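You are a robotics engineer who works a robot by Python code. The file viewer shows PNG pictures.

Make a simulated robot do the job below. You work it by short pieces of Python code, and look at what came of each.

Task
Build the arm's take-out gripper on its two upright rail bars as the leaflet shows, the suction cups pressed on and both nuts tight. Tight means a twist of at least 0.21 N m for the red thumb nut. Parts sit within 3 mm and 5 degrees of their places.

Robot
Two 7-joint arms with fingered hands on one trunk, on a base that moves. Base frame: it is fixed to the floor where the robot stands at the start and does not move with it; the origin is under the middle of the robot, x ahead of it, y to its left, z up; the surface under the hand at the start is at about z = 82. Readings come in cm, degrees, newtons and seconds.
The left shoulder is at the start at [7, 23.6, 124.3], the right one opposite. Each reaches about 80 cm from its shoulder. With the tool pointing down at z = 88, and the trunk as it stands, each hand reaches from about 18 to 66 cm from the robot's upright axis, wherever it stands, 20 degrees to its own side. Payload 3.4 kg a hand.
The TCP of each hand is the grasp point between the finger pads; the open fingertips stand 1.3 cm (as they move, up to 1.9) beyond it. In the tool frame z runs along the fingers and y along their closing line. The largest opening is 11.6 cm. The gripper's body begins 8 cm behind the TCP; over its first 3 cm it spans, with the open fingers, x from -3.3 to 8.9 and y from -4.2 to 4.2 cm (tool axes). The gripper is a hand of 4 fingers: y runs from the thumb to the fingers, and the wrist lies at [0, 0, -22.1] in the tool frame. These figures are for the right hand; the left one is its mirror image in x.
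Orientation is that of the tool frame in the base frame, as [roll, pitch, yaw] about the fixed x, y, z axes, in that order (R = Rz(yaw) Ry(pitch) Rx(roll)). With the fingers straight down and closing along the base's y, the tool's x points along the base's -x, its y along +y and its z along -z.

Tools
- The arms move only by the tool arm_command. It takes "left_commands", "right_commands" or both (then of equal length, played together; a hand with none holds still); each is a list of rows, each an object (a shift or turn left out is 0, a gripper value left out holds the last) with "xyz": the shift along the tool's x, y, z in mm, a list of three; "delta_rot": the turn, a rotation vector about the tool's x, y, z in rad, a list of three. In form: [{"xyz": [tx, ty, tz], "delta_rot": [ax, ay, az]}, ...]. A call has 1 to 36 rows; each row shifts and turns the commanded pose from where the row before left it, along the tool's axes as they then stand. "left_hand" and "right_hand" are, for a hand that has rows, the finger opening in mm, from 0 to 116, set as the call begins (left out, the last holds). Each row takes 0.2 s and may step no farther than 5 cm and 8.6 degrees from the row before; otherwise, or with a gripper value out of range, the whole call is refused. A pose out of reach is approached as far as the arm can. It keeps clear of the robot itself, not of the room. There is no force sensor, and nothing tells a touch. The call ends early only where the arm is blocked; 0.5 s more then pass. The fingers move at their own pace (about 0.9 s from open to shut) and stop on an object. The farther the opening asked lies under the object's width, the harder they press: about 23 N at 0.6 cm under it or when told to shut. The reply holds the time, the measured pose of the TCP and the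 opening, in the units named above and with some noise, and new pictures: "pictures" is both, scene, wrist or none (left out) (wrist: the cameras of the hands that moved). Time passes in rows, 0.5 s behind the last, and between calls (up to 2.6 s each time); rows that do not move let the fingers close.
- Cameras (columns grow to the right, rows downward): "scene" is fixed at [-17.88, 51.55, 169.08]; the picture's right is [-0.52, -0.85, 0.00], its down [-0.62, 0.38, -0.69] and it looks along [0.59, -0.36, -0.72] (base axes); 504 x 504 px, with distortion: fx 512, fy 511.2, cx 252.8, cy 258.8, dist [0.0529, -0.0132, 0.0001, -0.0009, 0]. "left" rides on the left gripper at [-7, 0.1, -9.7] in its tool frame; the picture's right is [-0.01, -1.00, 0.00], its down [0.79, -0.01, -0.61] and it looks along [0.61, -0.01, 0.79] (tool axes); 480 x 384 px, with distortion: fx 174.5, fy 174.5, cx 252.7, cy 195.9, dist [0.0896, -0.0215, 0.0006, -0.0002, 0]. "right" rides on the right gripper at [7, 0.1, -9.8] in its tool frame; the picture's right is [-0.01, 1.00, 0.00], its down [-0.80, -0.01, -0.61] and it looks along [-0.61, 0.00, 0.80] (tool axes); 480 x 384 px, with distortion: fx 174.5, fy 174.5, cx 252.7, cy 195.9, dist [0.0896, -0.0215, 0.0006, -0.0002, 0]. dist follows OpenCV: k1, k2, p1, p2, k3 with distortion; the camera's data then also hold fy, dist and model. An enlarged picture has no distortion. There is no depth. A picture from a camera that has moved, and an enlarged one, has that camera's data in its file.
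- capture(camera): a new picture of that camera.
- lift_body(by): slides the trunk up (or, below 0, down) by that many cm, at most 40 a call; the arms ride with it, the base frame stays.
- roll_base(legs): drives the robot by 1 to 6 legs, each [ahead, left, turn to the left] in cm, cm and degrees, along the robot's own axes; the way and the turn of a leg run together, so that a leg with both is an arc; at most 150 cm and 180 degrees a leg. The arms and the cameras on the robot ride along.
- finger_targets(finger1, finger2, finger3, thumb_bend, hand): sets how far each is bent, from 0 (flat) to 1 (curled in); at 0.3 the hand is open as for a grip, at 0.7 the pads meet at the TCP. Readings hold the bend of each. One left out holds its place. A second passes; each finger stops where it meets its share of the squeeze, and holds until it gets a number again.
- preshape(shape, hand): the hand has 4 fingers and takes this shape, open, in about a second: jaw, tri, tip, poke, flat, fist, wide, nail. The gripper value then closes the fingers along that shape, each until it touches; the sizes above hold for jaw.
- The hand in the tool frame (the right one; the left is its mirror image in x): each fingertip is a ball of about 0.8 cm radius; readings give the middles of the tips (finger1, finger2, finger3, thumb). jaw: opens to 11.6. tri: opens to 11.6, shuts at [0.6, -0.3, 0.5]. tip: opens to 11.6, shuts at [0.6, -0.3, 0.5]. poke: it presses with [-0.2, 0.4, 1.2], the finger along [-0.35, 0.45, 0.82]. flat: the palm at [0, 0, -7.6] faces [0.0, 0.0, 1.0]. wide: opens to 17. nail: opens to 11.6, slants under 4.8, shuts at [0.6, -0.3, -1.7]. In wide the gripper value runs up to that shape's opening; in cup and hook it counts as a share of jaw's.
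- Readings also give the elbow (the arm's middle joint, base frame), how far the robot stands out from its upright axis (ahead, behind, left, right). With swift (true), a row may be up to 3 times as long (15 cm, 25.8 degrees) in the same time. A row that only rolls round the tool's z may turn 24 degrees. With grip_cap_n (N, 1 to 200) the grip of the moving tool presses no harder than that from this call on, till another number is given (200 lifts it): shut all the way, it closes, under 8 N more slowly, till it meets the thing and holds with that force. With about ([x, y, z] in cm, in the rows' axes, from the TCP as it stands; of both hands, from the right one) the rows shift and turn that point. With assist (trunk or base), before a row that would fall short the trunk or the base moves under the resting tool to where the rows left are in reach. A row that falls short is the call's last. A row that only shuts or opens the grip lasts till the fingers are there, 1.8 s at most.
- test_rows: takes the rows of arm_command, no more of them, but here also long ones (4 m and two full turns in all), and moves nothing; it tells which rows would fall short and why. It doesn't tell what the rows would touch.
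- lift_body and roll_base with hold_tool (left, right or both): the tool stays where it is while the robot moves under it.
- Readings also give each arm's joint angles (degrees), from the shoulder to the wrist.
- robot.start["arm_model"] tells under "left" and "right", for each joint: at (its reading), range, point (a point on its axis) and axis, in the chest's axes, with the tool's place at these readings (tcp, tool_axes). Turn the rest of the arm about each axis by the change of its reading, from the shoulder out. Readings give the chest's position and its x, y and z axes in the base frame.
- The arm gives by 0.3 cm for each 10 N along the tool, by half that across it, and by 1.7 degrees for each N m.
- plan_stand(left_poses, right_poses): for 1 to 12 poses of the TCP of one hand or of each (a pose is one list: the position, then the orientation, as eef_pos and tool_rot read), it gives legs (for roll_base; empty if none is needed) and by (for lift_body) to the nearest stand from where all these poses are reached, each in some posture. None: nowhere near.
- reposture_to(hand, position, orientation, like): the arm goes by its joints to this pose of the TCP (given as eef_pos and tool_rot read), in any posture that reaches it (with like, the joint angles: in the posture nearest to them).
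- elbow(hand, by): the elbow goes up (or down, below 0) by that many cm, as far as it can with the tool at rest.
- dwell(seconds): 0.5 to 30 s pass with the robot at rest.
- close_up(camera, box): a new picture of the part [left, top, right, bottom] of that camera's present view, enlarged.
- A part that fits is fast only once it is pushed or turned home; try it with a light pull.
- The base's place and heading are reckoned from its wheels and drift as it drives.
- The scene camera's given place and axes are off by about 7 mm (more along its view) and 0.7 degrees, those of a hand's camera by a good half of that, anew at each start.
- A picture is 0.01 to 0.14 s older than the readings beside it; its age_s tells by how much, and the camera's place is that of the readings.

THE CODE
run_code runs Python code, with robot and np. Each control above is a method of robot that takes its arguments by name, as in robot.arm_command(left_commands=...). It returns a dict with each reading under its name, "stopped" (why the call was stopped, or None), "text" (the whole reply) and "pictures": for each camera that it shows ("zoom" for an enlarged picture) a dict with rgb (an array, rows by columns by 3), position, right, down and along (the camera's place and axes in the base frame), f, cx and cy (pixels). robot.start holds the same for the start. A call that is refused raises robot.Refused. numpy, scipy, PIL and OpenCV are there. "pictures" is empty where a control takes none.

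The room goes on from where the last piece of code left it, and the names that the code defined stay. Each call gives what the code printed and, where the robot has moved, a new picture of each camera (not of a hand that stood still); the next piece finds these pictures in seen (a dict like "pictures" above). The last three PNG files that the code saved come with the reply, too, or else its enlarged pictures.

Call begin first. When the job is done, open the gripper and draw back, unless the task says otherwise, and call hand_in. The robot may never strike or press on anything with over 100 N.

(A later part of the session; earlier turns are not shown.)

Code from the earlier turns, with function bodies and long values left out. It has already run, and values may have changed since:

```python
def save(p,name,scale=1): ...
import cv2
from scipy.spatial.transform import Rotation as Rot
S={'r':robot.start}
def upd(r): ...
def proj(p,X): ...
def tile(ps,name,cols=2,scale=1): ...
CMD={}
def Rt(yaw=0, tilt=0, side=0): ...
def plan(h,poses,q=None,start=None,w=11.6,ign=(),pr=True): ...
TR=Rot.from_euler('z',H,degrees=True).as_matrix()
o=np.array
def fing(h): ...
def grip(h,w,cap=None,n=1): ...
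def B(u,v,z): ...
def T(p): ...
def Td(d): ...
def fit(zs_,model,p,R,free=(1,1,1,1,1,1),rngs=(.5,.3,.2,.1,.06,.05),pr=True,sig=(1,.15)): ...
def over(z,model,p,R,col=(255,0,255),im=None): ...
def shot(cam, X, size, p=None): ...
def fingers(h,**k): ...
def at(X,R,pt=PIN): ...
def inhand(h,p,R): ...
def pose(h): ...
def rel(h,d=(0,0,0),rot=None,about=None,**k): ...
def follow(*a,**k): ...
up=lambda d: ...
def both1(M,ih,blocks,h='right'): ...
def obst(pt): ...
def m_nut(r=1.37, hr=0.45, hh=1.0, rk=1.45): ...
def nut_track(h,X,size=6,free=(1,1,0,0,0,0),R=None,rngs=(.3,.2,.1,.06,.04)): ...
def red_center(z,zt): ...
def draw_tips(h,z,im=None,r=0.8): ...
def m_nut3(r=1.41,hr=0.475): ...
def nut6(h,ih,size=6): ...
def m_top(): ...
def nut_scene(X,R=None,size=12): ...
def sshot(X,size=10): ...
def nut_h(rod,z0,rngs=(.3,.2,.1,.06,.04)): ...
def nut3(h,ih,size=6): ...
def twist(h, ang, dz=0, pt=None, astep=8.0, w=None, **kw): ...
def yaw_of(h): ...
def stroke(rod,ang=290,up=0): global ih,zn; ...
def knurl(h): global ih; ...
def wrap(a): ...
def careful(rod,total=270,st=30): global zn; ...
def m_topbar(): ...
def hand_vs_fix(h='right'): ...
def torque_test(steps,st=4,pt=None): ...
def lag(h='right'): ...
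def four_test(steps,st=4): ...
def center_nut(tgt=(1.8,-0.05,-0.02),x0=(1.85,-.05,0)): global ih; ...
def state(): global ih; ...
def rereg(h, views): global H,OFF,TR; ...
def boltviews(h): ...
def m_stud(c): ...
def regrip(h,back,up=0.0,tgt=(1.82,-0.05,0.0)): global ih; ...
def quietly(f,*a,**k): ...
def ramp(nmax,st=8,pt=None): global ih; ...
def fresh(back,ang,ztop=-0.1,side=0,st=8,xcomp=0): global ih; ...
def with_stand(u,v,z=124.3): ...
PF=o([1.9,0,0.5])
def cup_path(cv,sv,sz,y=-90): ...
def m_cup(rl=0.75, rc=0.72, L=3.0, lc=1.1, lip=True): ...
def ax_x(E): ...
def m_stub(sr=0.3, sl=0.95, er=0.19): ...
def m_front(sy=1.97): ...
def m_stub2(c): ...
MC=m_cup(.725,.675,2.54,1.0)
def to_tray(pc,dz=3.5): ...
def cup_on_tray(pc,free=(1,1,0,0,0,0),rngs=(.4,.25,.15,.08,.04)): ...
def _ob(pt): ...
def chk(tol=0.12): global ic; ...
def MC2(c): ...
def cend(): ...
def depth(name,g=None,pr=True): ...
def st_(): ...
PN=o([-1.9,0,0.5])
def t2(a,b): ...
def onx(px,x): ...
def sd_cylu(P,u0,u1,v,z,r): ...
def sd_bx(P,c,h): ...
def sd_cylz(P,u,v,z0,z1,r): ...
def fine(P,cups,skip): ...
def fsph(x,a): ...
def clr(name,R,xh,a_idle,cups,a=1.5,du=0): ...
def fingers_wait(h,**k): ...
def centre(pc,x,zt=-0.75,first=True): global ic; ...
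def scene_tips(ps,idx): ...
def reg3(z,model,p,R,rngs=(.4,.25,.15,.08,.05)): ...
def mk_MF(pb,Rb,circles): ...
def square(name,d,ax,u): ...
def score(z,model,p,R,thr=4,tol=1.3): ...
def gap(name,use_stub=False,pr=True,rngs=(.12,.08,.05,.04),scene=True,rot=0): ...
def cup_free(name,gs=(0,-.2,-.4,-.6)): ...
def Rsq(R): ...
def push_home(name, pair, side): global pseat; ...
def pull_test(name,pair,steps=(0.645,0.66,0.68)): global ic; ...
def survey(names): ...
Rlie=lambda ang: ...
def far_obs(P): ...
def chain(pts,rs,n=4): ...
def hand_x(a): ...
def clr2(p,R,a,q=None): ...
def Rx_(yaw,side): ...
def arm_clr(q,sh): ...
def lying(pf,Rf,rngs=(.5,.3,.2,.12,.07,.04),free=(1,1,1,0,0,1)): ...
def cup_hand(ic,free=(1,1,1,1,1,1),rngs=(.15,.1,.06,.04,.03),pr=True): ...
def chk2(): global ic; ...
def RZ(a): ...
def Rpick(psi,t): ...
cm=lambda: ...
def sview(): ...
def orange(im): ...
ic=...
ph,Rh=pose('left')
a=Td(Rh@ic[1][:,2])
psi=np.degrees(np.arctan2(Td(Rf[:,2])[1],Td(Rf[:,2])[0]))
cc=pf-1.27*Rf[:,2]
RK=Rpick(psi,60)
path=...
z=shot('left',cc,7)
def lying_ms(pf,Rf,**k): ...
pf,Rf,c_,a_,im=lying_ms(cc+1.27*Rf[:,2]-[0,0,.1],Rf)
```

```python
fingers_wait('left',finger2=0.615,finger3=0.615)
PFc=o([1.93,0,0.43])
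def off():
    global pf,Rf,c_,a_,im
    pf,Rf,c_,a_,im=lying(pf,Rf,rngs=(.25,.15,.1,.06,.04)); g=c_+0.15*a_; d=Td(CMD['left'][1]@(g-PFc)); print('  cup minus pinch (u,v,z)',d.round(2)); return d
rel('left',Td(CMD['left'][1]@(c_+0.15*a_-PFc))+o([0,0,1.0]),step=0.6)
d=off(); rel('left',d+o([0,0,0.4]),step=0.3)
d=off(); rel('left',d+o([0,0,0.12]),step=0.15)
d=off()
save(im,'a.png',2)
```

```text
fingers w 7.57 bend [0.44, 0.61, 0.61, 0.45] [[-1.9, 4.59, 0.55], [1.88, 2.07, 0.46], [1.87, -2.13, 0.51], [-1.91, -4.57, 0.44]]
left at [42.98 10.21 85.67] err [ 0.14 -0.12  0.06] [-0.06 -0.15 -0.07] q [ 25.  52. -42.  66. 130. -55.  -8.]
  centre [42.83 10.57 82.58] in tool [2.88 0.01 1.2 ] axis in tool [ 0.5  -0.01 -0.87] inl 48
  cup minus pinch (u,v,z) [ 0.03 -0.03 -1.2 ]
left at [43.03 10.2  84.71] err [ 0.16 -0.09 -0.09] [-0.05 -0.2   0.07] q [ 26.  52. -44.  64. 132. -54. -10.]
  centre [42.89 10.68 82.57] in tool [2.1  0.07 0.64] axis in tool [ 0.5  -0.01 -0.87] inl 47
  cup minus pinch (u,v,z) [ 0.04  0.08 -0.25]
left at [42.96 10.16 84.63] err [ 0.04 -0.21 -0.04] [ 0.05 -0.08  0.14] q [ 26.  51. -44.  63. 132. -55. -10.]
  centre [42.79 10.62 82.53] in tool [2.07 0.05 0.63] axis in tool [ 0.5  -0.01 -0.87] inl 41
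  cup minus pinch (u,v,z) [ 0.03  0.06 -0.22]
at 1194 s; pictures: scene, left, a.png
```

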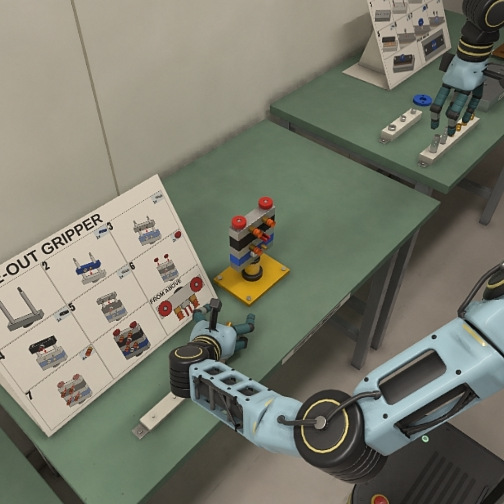

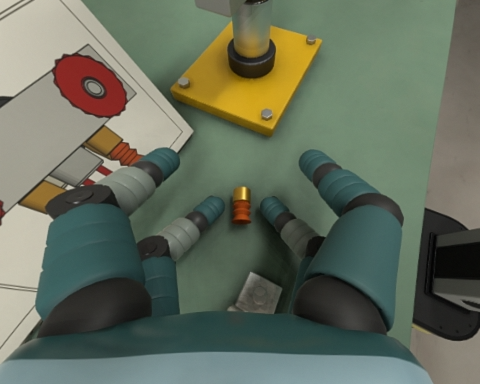

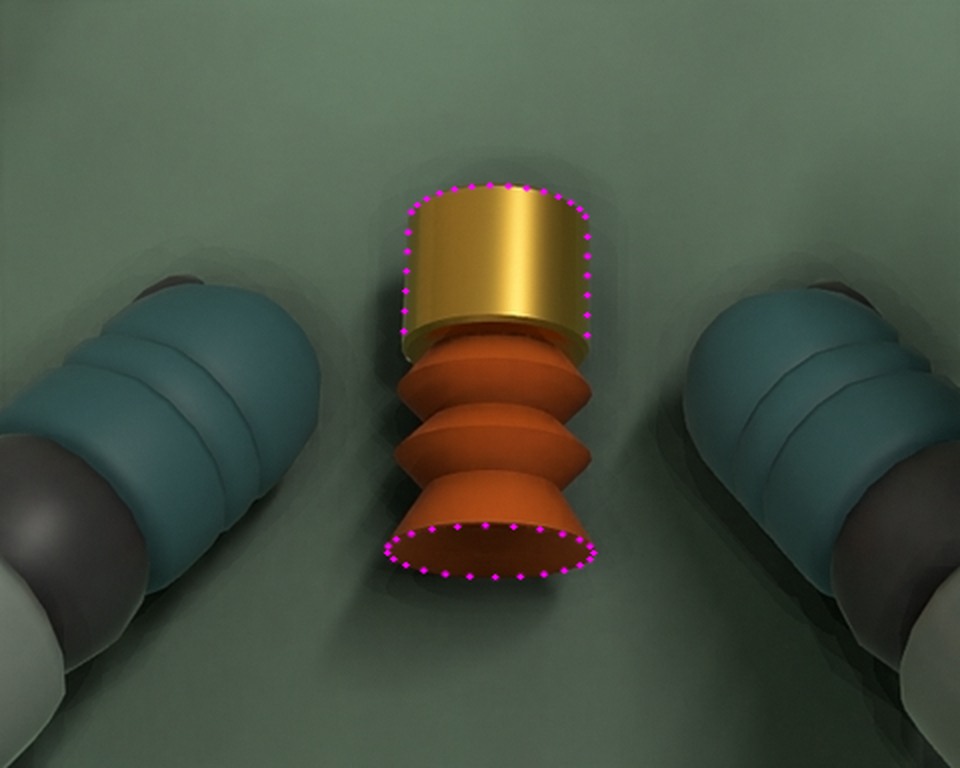

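```python
for k in range(2):
    rel('left',(0,0,-0.13),step=0.1); d=off()
```

```text
left at [43.1  10.12 84.67] err [ 0.18 -0.26  0.13] [-0.16  0.07  0.04] q [ 27.  51. -44.  63. 132. -55. -10.]
  centre [42.91 10.49 82.54] in tool [ 2.06 -0.    0.7 ] axis in tool [ 0.5  -0.01 -0.87] inl 42
  cup minus pinch (u,v,z) [ 0.   -0.02 -0.24]
left at [43.07 10.11 84.66] err [ 0.16 -0.27  0.26] [-0.2   0.09  0.06] q [ 26.  51. -44.  63. 132. -55. -10.]
  centre [42.9  10.49 82.54] in tool [2.05 0.02 0.69] axis in tool [ 0.5  -0.01 -0.87] inl 43
  cup minus pinch (u,v,z) [ 0.02 -0.01 -0.23]
at 1195 s; pictures: scene, 4103_zoom.png, 4108_zoom.png
```

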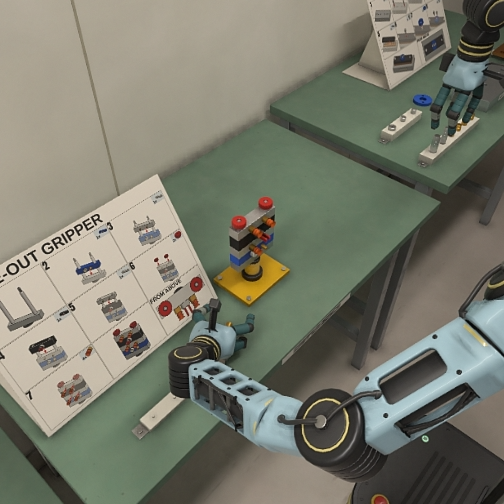

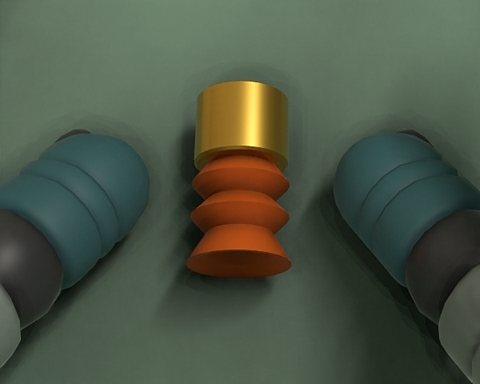

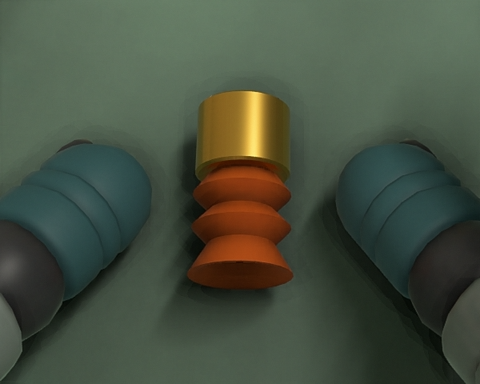

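```python
rel('left',(0,0,0.3),step=0.1); d=off()
for b in (0.635,0.65,0.665,0.68):
    quietly(fingers,'left',finger2=b,finger3=b); upd(robot.dwell(seconds=0.5)); fing('left')
pf,Rf,c_,a_,im0=lying(pf,Rf,rngs=(.25,.15,.1,.06,.04)); ic=inhand('left',pf,Rf); ic,im0=cup_hand(ic)
rel('left',(0,0,0.4),step=0.1); ic,im1=cup_hand(ic)
upd(robot.dwell(seconds=8)); ic,im2=cup_hand(ic); fing('left')
upd(robot.dwell(seconds=8)); ic,im3=cup_hand(ic); fing('left')
tile([im0,im1,im2,im3],'a.png',2)
```

```text
left at [42.91 10.22 84.78] err [-0.   -0.15  0.07] [-0.05  0.08  0.08] q [ 26.  51. -44.  63. 132. -55. -10.]
  centre [42.75 10.63 82.66] in tool [2.06 0.04 0.68] axis in tool [ 0.5  -0.01 -0.87] inl 42
  cup minus pinch (u,v,z) [ 0.03  0.01 -0.24]
fingers w 7.57 bend [0.44, 0.63, 0.61, 0.45] [[-1.9, 4.59, 0.55], [1.89, 1.78, 0.41], [1.86, -2.04, 0.5], [-1.91, -4.57, 0.44]]
fingers w 7.57 bend [0.44, 0.65, 0.61, 0.45] [[-1.9, 4.59, 0.55], [1.87, 1.6, 0.37], [1.86, -2.04, 0.5], [-1.91, -4.57, 0.44]]
fingers w 7.57 bend [0.44, 0.66, 0.61, 0.45] [[-1.9, 4.59, 0.55], [1.86, 1.49, 0.41], [1.86, -2.04, 0.5], [-1.91, -4.57, 0.44]]
fingers w 7.57 bend [0.44, 0.68, 0.61, 0.45] [[-1.9, 4.59, 0.55], [1.93, 1.15, 0.36], [1.97, -2.23, 0.55], [-1.91, -4.57, 0.44]]
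  centre [42.6  10.45 82.42] in tool [ 2.1  -0.37  0.72] axis in tool [ 0.5  -0.12 -0.86] inl 18
  cup in hand [ 2.62 -0.55 -0.5 ] axis [ 0.48 -0.09 -0.87] inl 15
left at [42.95 10.21 84.92] err [ 0.04 -0.16 -0.19] [ 0.12 -0.13  0.09] q [ 26.  52. -44.  65. 132. -54.  -9.]
  cup in hand [ 2.78 -0.63 -0.45] axis [ 0.47 -0.09 -0.88] inl 15
  cup in hand [ 2.74 -0.6  -0.43] axis [ 0.47 -0.08 -0.88] inl 19
fingers w 7.57 bend [0.44, 0.68, 0.6, 0.45] [[-1.9, 4.59, 0.55], [1.93, 1.15, 0.36], [1.97, -2.23, 0.55], [-1.91, -4.57, 0.44]]
  cup in hand [ 2.74 -0.62 -0.43] axis [ 0.47 -0.08 -0.88] inl 18
fingers w 7.57 bend [0.44, 0.68, 0.6, 0.45] [[-1.9, 4.59, 0.55], [1.93, 1.15, 0.36], [1.97, -2.23, 0.55], [-1.91, -4.57, 0.44]]
at 1219 s; pictures: scene, left, a.png
```

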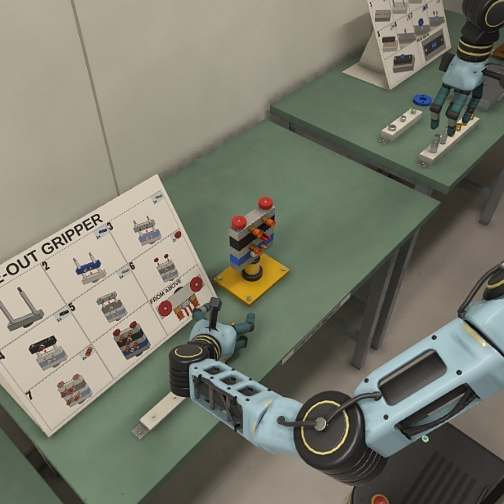

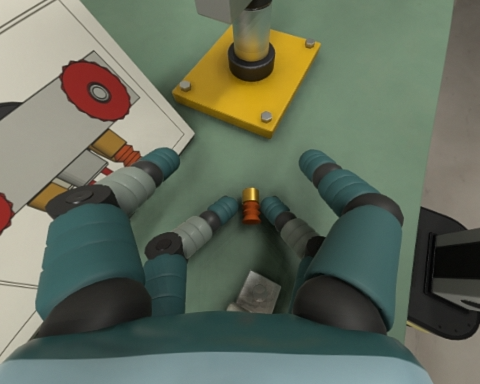

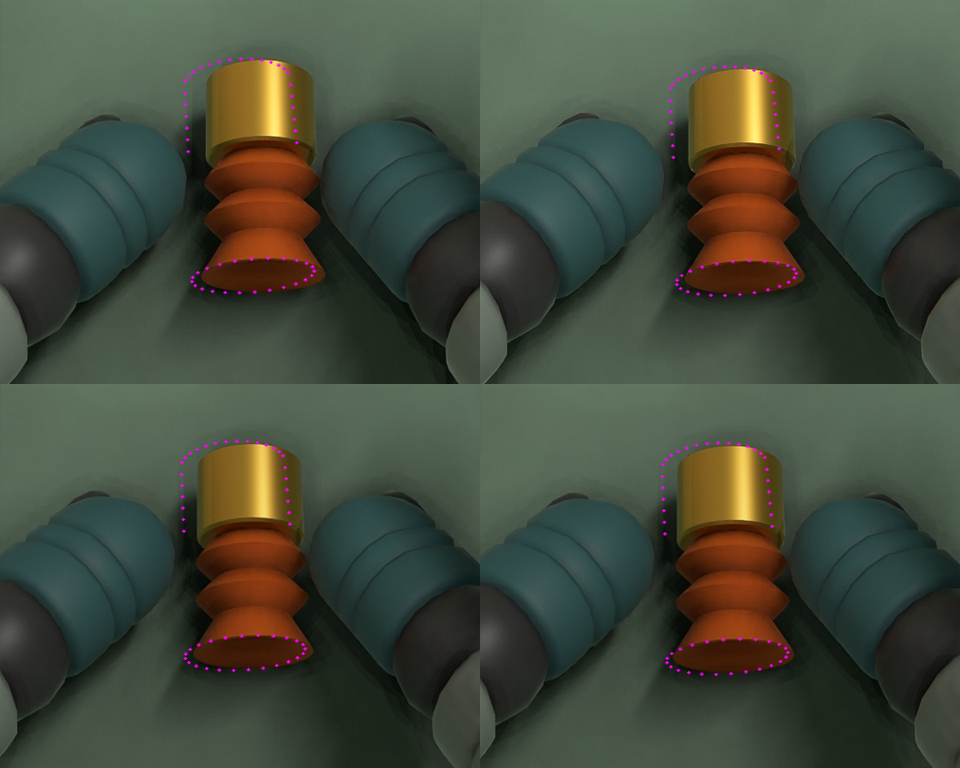

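```python
fingers_wait('left',finger2=0.615); fingers_wait('left',finger3=0.615)
pf,Rf,c_,a_,im=lying_ms(pf+Rf[:,1]*0,Rlie(psi)); d=off()
rel('left',(d[0],d[1],0),step=0.15); d=off()
save(im,'a.png',2)
```

```text
fingers w 7.57 bend [0.44, 0.62, 0.6, 0.45] [[-1.9, 4.59, 0.55], [1.94, 1.89, 0.6], [1.97, -2.23, 0.55], [-1.91, -4.57, 0.44]]
fingers w 7.57 bend [0.44, 0.61, 0.61, 0.45] [[-1.9, 4.59, 0.55], [1.85, 2.13, 0.47], [1.9, -2.11, 0.49], [-1.91, -4.57, 0.44]]
  centre [42.18 10.3  82.47] in tool [ 2.32 -0.65  0.88] axis in tool [ 0.5  -0.03 -0.87] inl 40
  centre [42.18 10.3  82.47] in tool [ 2.32 -0.65  0.88] axis in tool [ 0.5  -0.03 -0.87] inl 40
  cup minus pinch (u,v,z) [-0.57 -0.32 -0.56]
left at [42.6   9.91 84.87] err [ 0.25 -0.14 -0.24] [ 0.13 -0.21  0.21] q [ 25.  53. -44.  67. 132. -53.  -9.]
  centre [42.31 10.33 82.51] in tool [ 2.29 -0.08  0.75] axis in tool [ 0.5  -0.03 -0.87] inl 39
  cup minus pinch (u,v,z) [-0.11  0.01 -0.47]
at 1223 s; pictures: scene, left, a.png
```

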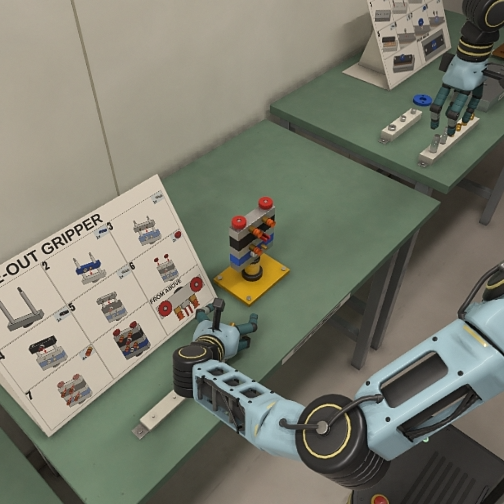

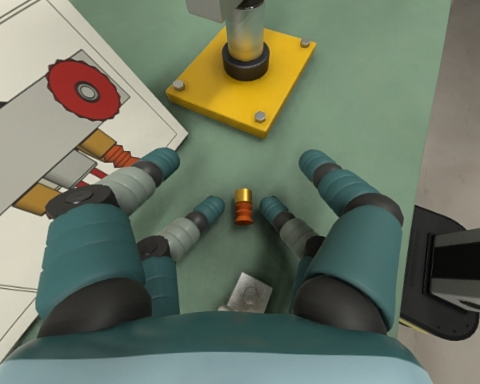

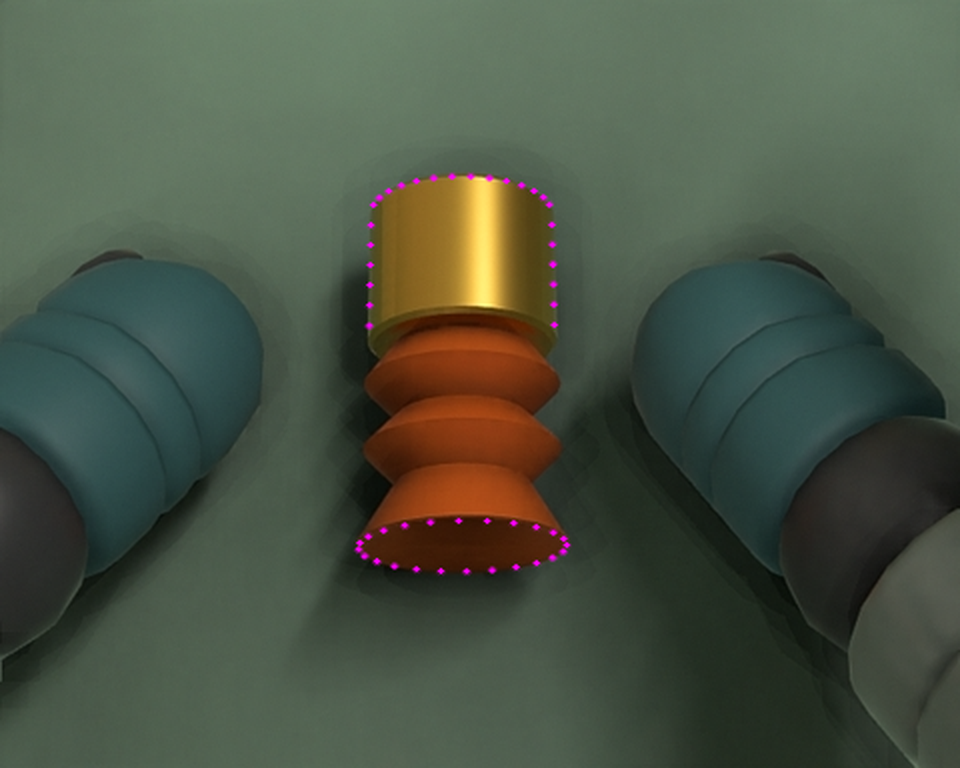

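```python
rel('left',(-0.12,0.05,-0.17),step=0.1); d=off()
if d[2]<-0.34: rel('left',(0,0,d[2]+0.29),step=0.1); d=off()
for b in (0.635,0.65,0.665,0.68):
    quietly(fingers,'left',finger2=b,finger3=b); upd(robot.dwell(seconds=0.5)); fing('left')
    bb=S['r']['left_bend']
    if abs(bb[1]-bb[2])>0.02: print('uneven'); break
pf,Rf,c_,a_,im=lying_ms(pf,Rf); ic=inhand('left',pf,Rf); ic,im0=cup_hand(ic)
save(im0,'a.png',2)
```

```text
left at [42.34  9.79 84.8 ] err [ 0.11 -0.31 -0.14] [ 0.09 -0.23  0.12] q [ 24.  53. -44.  67. 132. -53.  -9.]
  centre [42.26 10.19 82.54] in tool [2.16 0.09 0.79] axis in tool [ 0.5  -0.03 -0.87] inl 39
  cup minus pinch (u,v,z) [ 0.1  -0.   -0.38]
left at [42.33  9.76 84.67] err [ 0.1  -0.34 -0.17] [ 0.07 -0.2   0.11] q [ 24.  53. -44.  67. 132. -53.  -9.]
  centre [42.27 10.14 82.47] in tool [2.09 0.1  0.79] axis in tool [ 0.5  -0.03 -0.87] inl 40
  cup minus pinch (u,v,z) [ 0.12 -0.03 -0.32]
fingers w 7.57 bend [0.44, 0.63, 0.63, 0.45] [[-1.9, 4.59, 0.55], [1.94, 1.74, 0.5], [1.87, -1.9, 0.48], [-1.91, -4.57, 0.44]]
fingers w 7.57 bend [0.44, 0.65, 0.65, 0.45] [[-1.9, 4.59, 0.55], [1.86, 1.57, 0.58], [1.93, -1.5, 0.45], [-1.91, -4.57, 0.44]]
fingers w 7.57 bend [0.44, 0.65, 0.66, 0.45] [[-1.9, 4.59, 0.55], [1.86, 1.57, 0.58], [1.92, -1.39, 0.5], [-1.91, -4.57, 0.44]]
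fingers w 7.57 bend [0.44, 0.65, 0.66, 0.45] [[-1.9, 4.59, 0.55], [1.93, 1.47, 0.55], [1.91, -1.31, 0.61], [-1.91, -4.57, 0.44]]
  centre [42.25 10.13 82.5 ] in tool [2.07 0.09 0.74] axis in tool [ 0.5  -0.01 -0.87] inl 48
  cup in hand [ 2.68  0.08 -0.37] axis [ 0.48 -0.01 -0.88] inl 48
at 1232 s; pictures: scene, a.png
```

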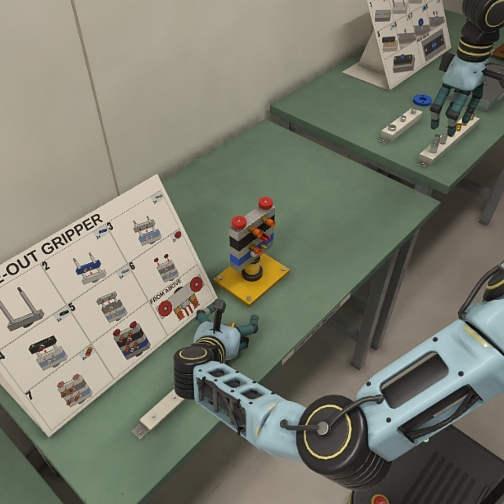

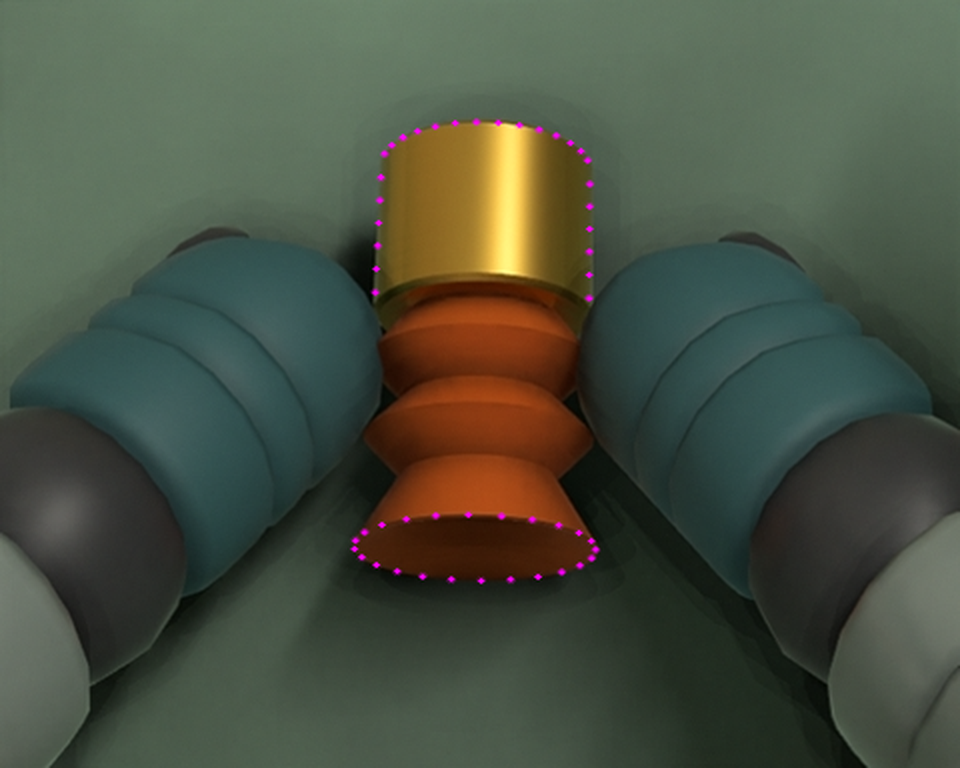

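```python
rel('left',(0,0,0.45),step=0.1); ic,im1=cup_hand(ic)
upd(robot.dwell(seconds=8)); ic,im2=cup_hand(ic); fing('left')
upd(robot.dwell(seconds=8)); ic,im3=cup_hand(ic); fing('left')
tile([im0,im1,im2,im3],'a.png',2)
```

```text
left at [42.29  9.84 85.12] err [ 0.06 -0.26 -0.18] [ 0.09 -0.15  0.07] q [ 24.  54. -43.  68. 132. -53.  -8.]
  cup in hand [ 2.67  0.08 -0.35] axis [ 0.48 -0.01 -0.88] inl 49
  cup in hand [ 2.66  0.07 -0.36] axis [ 0.48 -0.01 -0.88] inl 48
fingers w 7.57 bend [0.44, 0.65, 0.66, 0.45] [[-1.9, 4.59, 0.55], [1.93, 1.47, 0.55], [1.91, -1.31, 0.61], [-1.91, -4.57, 0.44]]
  cup in hand [ 2.66  0.07 -0.36] axis [ 0.48 -0.01 -0.88] inl 48
fingers w 7.57 bend [0.44, 0.65, 0.66, 0.45] [[-1.9, 4.59, 0.55], [1.93, 1.47, 0.55], [1.91, -1.31, 0.61], [-1.91, -4.57, 0.44]]
at 1249 s; pictures: scene, left, a.png
```

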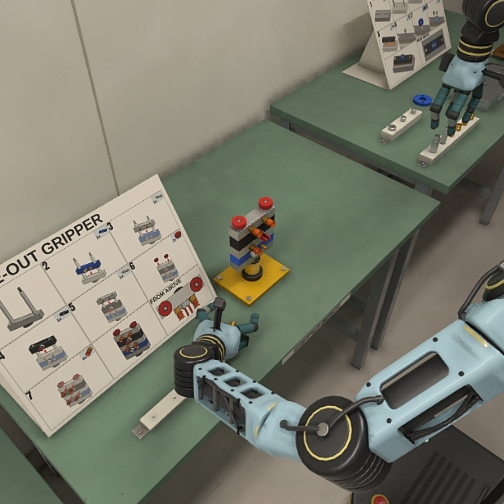

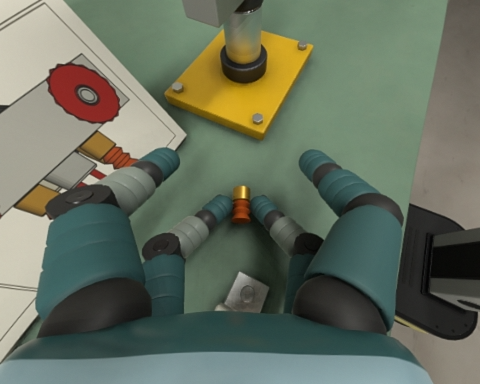

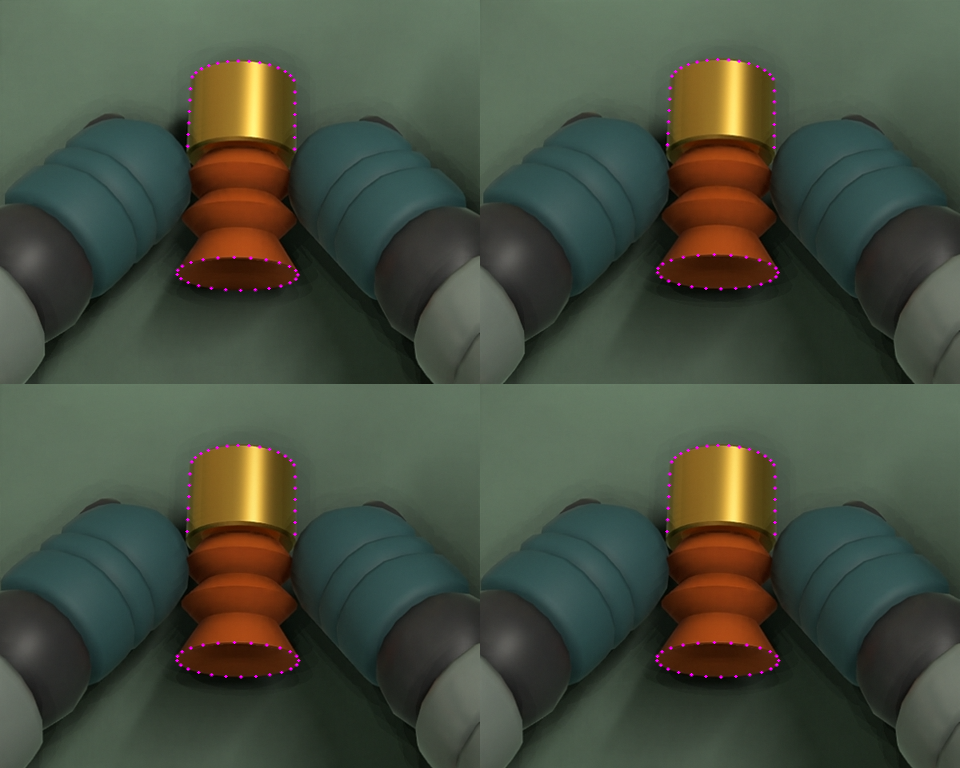

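```python
PEG=B(38.63,26.21,83.81)
def Rup(R):
    a=R@ic[1][:,2]; rv=np.cross(a,[0,0,1.]); s=np.linalg.norm(rv); return Rot.from_rotvec(rv/s*np.arctan2(s,a[2])).as_matrix()@R
RU=Rup(Rt(-90,0,28))
path=[at(B(42,11,86.5),RK,PF),at(B(41.5,14,89),Rpick(105,35),PF),at(B(40.5,19,89.5),Rpick(95,5),PF),at(B(39.5,24,89),RU,PF),at(PEG+TR@o([0.5,-0.3,1.6]),RU,cend())]
plan('left',path,w=7.3)
for P_ in path: follow('left',[P_],step=1.2,astep=3); chk2()
zl=shot('left',PEG+TR@o([0.5,-0.3,1.0]),8); zs=sshot(PEG+[0,0,1.8],7)
save(zl,'a.png',2); save(zs,'b.png',2)
```

```text
[42.22 10.53 88.4 ] err 0.00 (np.float64(3.4), 'table') [ 24.  58. -43.  73. 132. -53.  -4.] elbow [  6.  28. 111.]
[41.83 12.77 90.5 ] err 0.00 (np.float64(4.6), 'table') [ 43.  61. -54.  78. 104. -66.  17.] elbow [  9.  29. 115.]
[40.66 17.16 90.16] err 0.00 (np.float64(6.1), 'table') [ 55.  58. -64.  83.  77. -81.  26.] elbow [ 12.  28. 117.]
[39.5  22.09 88.53] err 0.00 (np.float64(4.1), 'table') [ 59.  52. -77.  86.  49. -94.  36.] elbow [ 14.  26. 116.]
[39.04 23.74 86.37] err 0.00 (np.float64(1.9), 'table') [ 57.  53. -78.  84.  48. -90.  35.] elbow [ 13.  26. 115.]
left at [42.19 10.31 88.14] err [-0.03 -0.22 -0.26] [ 0.13 -0.19  0.23] q [ 24.  58. -42.  74. 132. -52.  -4.]
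  cup in hand [ 2.66  0.07 -0.36] axis [ 0.48 -0.01 -0.88] inl 47
left at [41.85 12.56 90.33] err [ 0.02 -0.22 -0.17] [ 0.16 -0.29  0.2 ] q [ 43.  61. -54.  80. 104. -65.  17.]
  cup in hand [ 2.63  0.07 -0.38] axis [ 0.48 -0.01 -0.88] inl 48
left at [40.69 17.01 89.99] err [ 0.03 -0.15 -0.18] [-0.16 -0.17  0.14] q [ 56.  58. -66.  84.  78. -80.  27.]
  cup in hand [ 2.64  0.06 -0.36] axis [ 0.48 -0.01 -0.88] inl 50
left at [39.69 21.84 88.41] err [ 0.2  -0.25 -0.12] [ 0.03 -0.32  0.21] q [ 59.  52. -78.  86.  49. -94.  37.]
  cup in hand [ 2.64  0.06 -0.36] axis [ 0.49 -0.01 -0.87] inl 50
left at [39.   23.56 86.37] err [-0.04 -0.18  0.01] [ 0.08 -0.26  0.06] q [ 57.  53. -78.  84.  48. -90.  36.]
  cup in hand [ 2.65  0.06 -0.35] axis [ 0.49 -0.01 -0.87] inl 50
at 1259 s; pictures: scene, left, a.png, b.png
```

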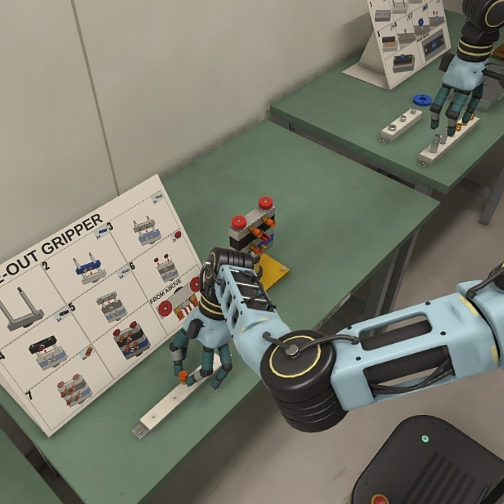

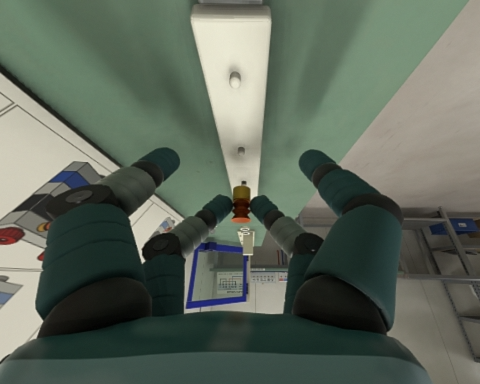

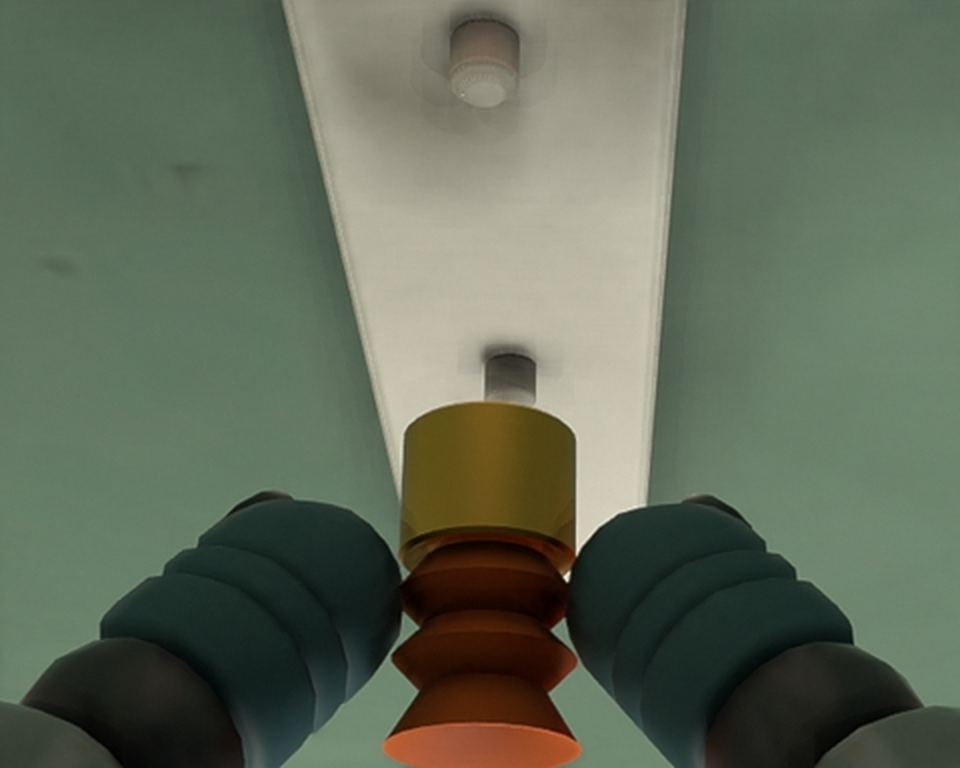

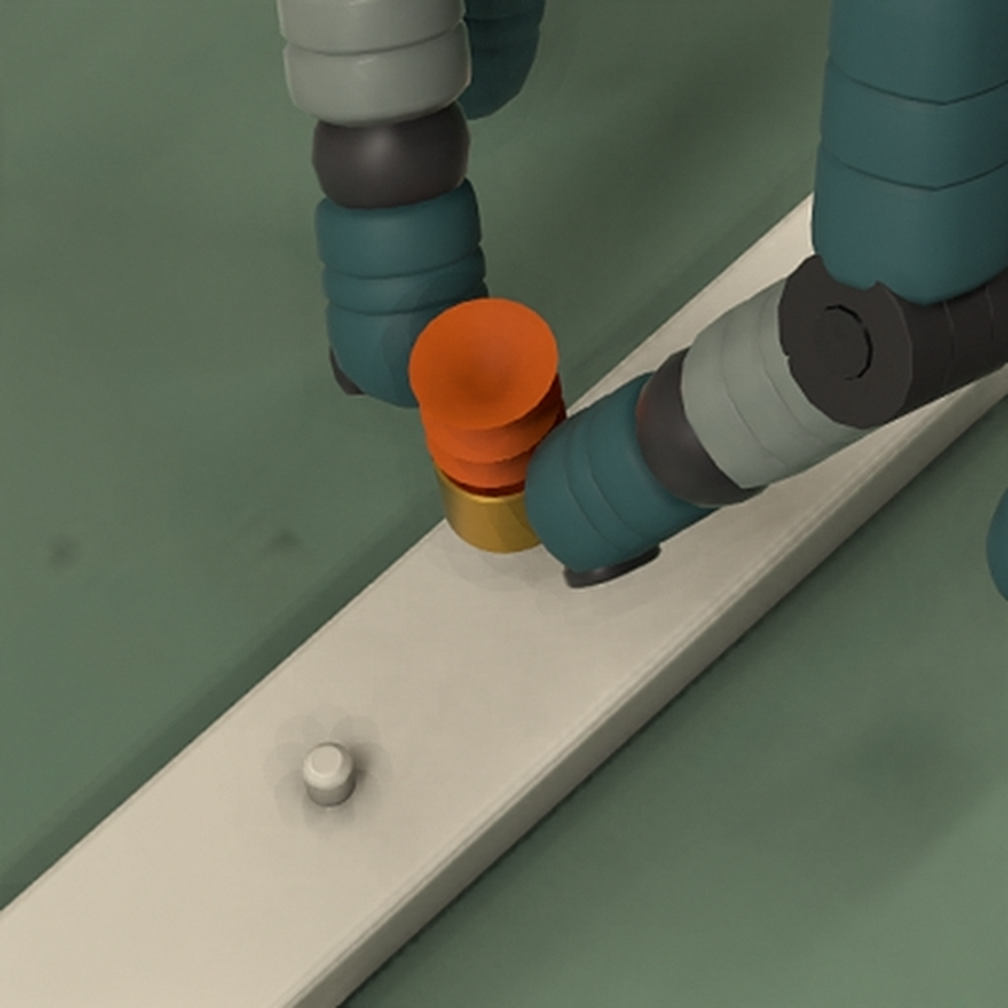

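```python
def lip_scene():
    zs=sshot(PEG+[0,0,1.8],7); im=zs['rgb'].astype(float); m=(im[...,0]>150)&(im[...,0]>1.9*im[...,1]); ys,xs=np.nonzero(m); return o([xs.mean(),ys.min()]),zs
rel('left',(-0.15,0.2,-1.0),step=0.3); last,zs=lip_scene(); print(last)
for k in range(9):
    rel('left',(0,0,-0.2),step=0.1); c,zs=lip_scene(); e=T(pose('left')[0])[2]-T(CMD['left'][0])[2]; print('   ',c.round(1),(c-last).round(1)); last=c
    if e>0.1: break
ic,im=cup_hand(ic)
tile([zs,im],'a.png',2)
```

```text
left at [38.95 23.84 85.36] err [ 0.06 -0.1  -0.01] [ 0.16 -0.24  0.1 ] q [ 56.  52. -79.  83.  47. -88.  36.]
[241.42 183.  ]
left at [38.97 23.73 85.13] err [ 0.08 -0.21 -0.03] [ 0.09 -0.22  0.2 ] q [ 56.  52. -79.  83.  47. -88.  36.]
    [243.6 183. ] [2.2 0. ]
left at [39.02 23.7  84.97] err [ 0.13 -0.24 -0.  ] [ 0.15 -0.31  0.26] q [ 56.  52. -79.  83.  47. -88.  36.]
    [246.7 186. ] [3.1 3. ]
left at [39.03 23.66 84.64] err [ 0.14 -0.28 -0.12] [ 0.19 -0.42  0.15] q [ 56.  52. -79.  82.  47. -88.  36.]
    [249. 195.] [2.3 9. ]
left at [38.95 23.66 84.46] err [ 0.06 -0.28 -0.11] [ 0.06 -0.35  0.09] q [ 55.  52. -79.  82.  47. -87.  36.]
    [249.1 203. ] [0. 8.]
left at [39.   23.81 84.33] err [ 0.11 -0.13 -0.03] [ 0.09 -0.37  0.09] q [ 55.  51. -79.  82.  47. -87.  36.]
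    [248.3 205. ] [-0.7  2. ]
left at [38.97 23.79 84.29] err [ 0.08 -0.15  0.12] [ 0.1  -0.7   0.25] q [ 55.  51. -79.  81.  47. -87.  36.]
    [250.8 207. ] [2.5 2. ]
  cup in hand [ 2.64  0.06 -0.35] axis [ 0.49 -0.01 -0.87] inl 50
at 1265 s; pictures: scene, left, a.png
```

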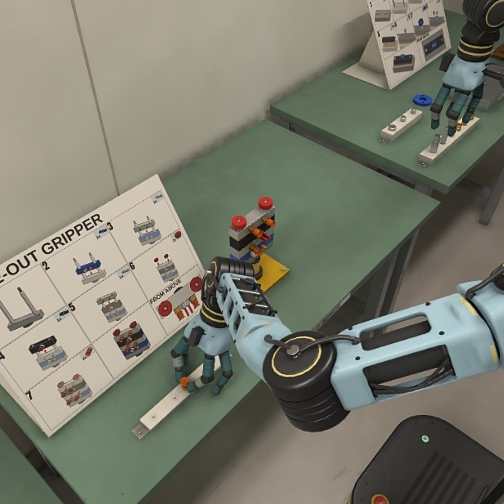

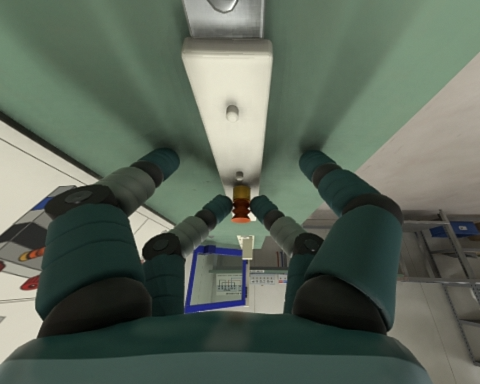

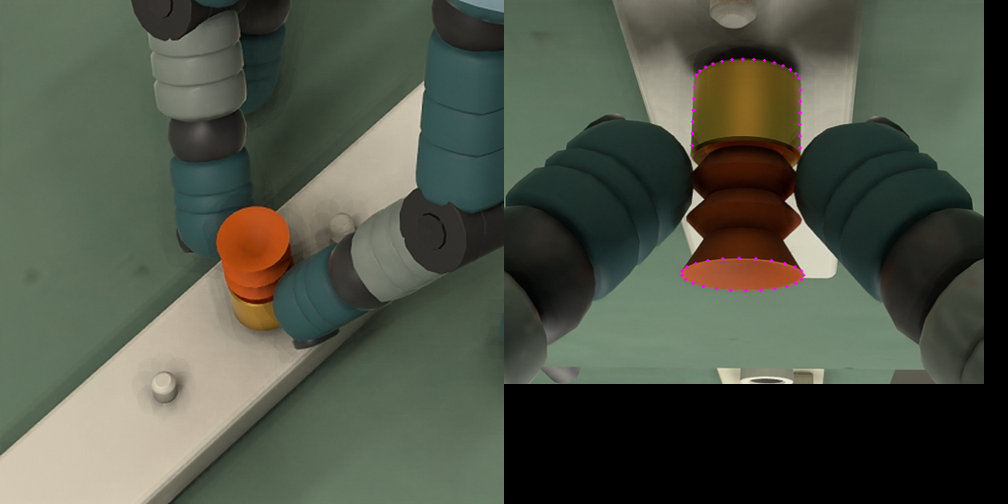

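```python
rel('left',(0,0,0.08),step=0.1)
for b in (0.65,0.635,0.6): quietly(fingers,'left',finger2=b,finger3=b)
fing('left')
ph,Rh=pose('left'); pc1=ph+Rh@ic[0]
rel('left',(0,-0.8,2.0),step=0.4); rel('left',(0,0,3.5),step=1)
zs=sshot(PEG+[0,0,1.5],7); ps,_=fit([zs],MC,PEG+[0,0,2.54],TR.copy(),free=(1,1,0,0,0,0),rngs=(.6,.4,.25,.15,.08,.04))
save(over(zs,MC,ps,TR),'a.png',1.5); print(T(pc1))
```

```text
left at [39.   23.8  84.29] err [ 0.11 -0.14  0.05] [ 0.03 -0.65  0.15] q [ 55.  51. -79.  82.  47. -87.  36.]
fingers w 7.52 bend [0.44, 0.61, 0.6, 0.45] [[-1.9, 4.59, 0.55], [1.9, 2.16, 0.44], [1.89, -2.17, 0.55], [-1.78, -4.33, 0.45]]
left at [39.   22.85 86.21] err [ 0.11 -0.29 -0.04] [ 0.21 -0.25  0.23] q [ 59.  53. -81.  85.  49. -90.  38.]
left at [39.07 23.05 89.76] err [ 0.18 -0.1   0.02] [ 0.02 -0.39  0.2 ] q [ 61.  55. -79.  90.  51. -94.  36.]
fit [38.45 26.28 86.35] rpy [0. 0. 0.] med res 0.013 inl 0.85 59
[39.1  25.96 85.8 ]
at 1271 s; pictures: scene, left, a.png
```

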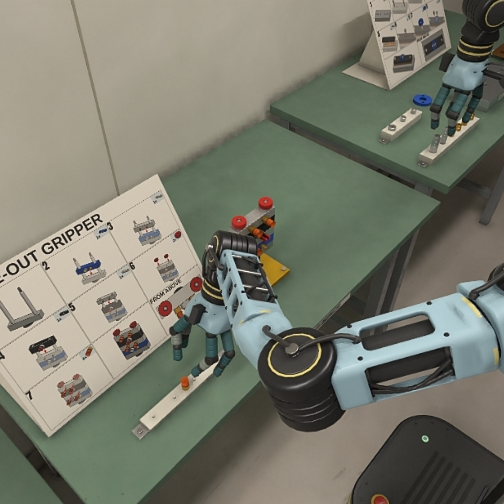

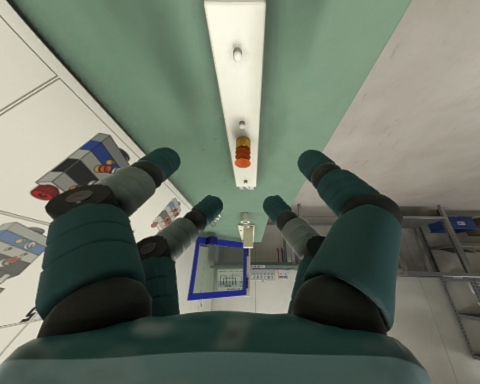

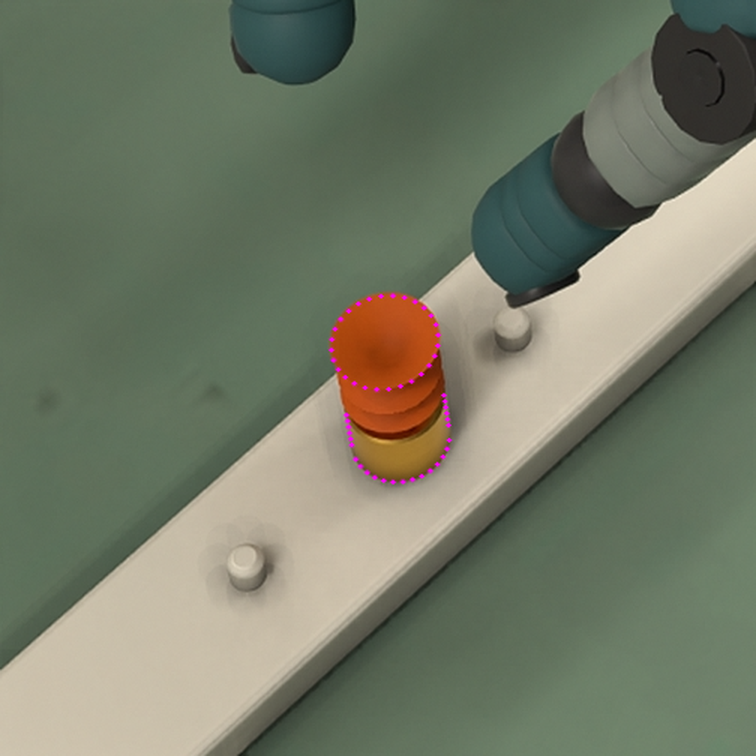

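```python
def cup_hand(ic,free=(1,1,1,1,1,1),rngs=(.15,.1,.06,.04,.03),pr=True):
    ph,Rh=pose('left'); p=ph+Rh@ic[0];R=Rh@ic[1]; z=shot('left',p-R[:,2],6)
    p,R=fit([z],MC,p,R,free=free,rngs=rngs,pr=False); ic=inhand('left',p,R)
    if pr: print('  cup in hand',ic[0],'axis',ic[1][:,2].round(3),'inl',score(z,MC,p,R))
    return ic,over(z,MC,p,R)
pc1=B(39.1,25.95,85.7)
follow('left',[at(pc1+[0,0,6],Rt(-90,0),PN)],step=2,astep=5)
upd(robot.preshape(shape='jaw',hand='left')); grip('left',28,cap=5,n=2)
fingers_wait('left',finger1=0.605,thumb_bend=0.605,finger2=0.24,finger3=0.24)
for k in range(2): fingers_wait('left',finger2=0.24,finger3=0.24)
follow('left',[at(pc1+[0,0,3.5],Rt(-90,0),PN)])
pc1,im=centre(pc1,-1.66)
z=shot('left',pc1-[0,0,1],7); im=over(z,MC,pc1,TR); ph,Rh=pose('left')
c=pc1+Rh@o([0,0,0.45-ic[0][2]]); q=proj(z,[c+Rh@o([0,3,0]),c-Rh@o([0,3,0])]); cv2.line(im,tuple(int(a) for a in q[0]),tuple(int(a) for a in q[1]),(255,255,0),1)
save(im,'a.png',2)
```

```text
left at [39.15 27.66 92.22] err [ 0.05 -0.19  0.02] [-0.02 -0.17  0.06] q [ 59.  67. -66.  79.  80. -82.  10.]
jaw w 2.7 bend [0.61, 0.61, 0.61, 0.61] [[-1.88, 2.1, 0.47], [2.01, 2.1, 0.49], [1.87, -2.23, 0.51], [-1.73, -2.05, 0.52]]
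fingers w 2.98 bend [0.6, 0.25, 0.24, 0.6] [[-1.87, 2.24, 0.48], [1.9, 6.99, 0.29], [1.89, -7.16, 0.2], [-1.79, -2.18, 0.54]]
fingers w 2.98 bend [0.6, 0.24, 0.24, 0.6] [[-1.87, 2.24, 0.48], [1.93, 7.12, 0.22], [1.89, -7.16, 0.2], [-1.79, -2.18, 0.54]]
fingers w 2.98 bend [0.6, 0.24, 0.24, 0.6] [[-1.87, 2.24, 0.48], [1.93, 7.12, 0.22], [1.89, -7.16, 0.2], [-1.79, -2.18, 0.54]]
left at [39.4  27.87 89.76] err [0.3  0.02 0.06] [-0.06 -0.13  0.  ] q [ 56.  66. -67.  77.  79. -79.  10.]
fit [39.23 25.9  85.87] rpy [0. 0. 0.] med res 0.002 inl 0.98 60
  in hand [-1.96 -0.17  3.9 ]
left at [38.98 27.47 87.33] err [ 0.05 -0.07  0.03] [ 0.08 -0.07  0.07] q [ 54.  64. -68.  75.  78. -76.  10.]
fit [39.08 25.83 85.69] rpy [0. 0. 0.] med res 0.002 inl 0.95 60
  in hand [-1.64  0.1   1.64]
left at [39.09 27.38 84.8 ] err [ 0.06 -0.19 -0.12] [ 0.06 -0.07  0.06] q [ 54.  62. -70.  72.  78. -72.   9.]
fit [39.15 25.86 85.61] rpy [0. 0. 0.] med res 0.003 inl 1.00 60
  in hand [-1.52  0.06 -0.82]
left at [38.99 27.37 84.92] err [-0.08 -0.29 -0.04] [ 0.08 -0.19  0.12] q [ 54.  62. -70.  72.  78. -72.   9.]
fit [39.09 25.8  85.74] rpy [0. 0. 0.] med res 0.003 inl 0.98 60
  in hand [-1.57  0.1  -0.82]
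left at [39.21 27.48 84.95] err [ 0.07 -0.25 -0.06] [ 0.06 -0.    0.04] q [ 54.  62. -70.  72.  78. -72.   9.]
fit [39.18 25.82 85.7 ] rpy [0. 0. 0.] med res 0.003 inl 1.00 60
  in hand [-1.65 -0.03 -0.75]
at 1290 s; pictures: scene, left, a.png
```

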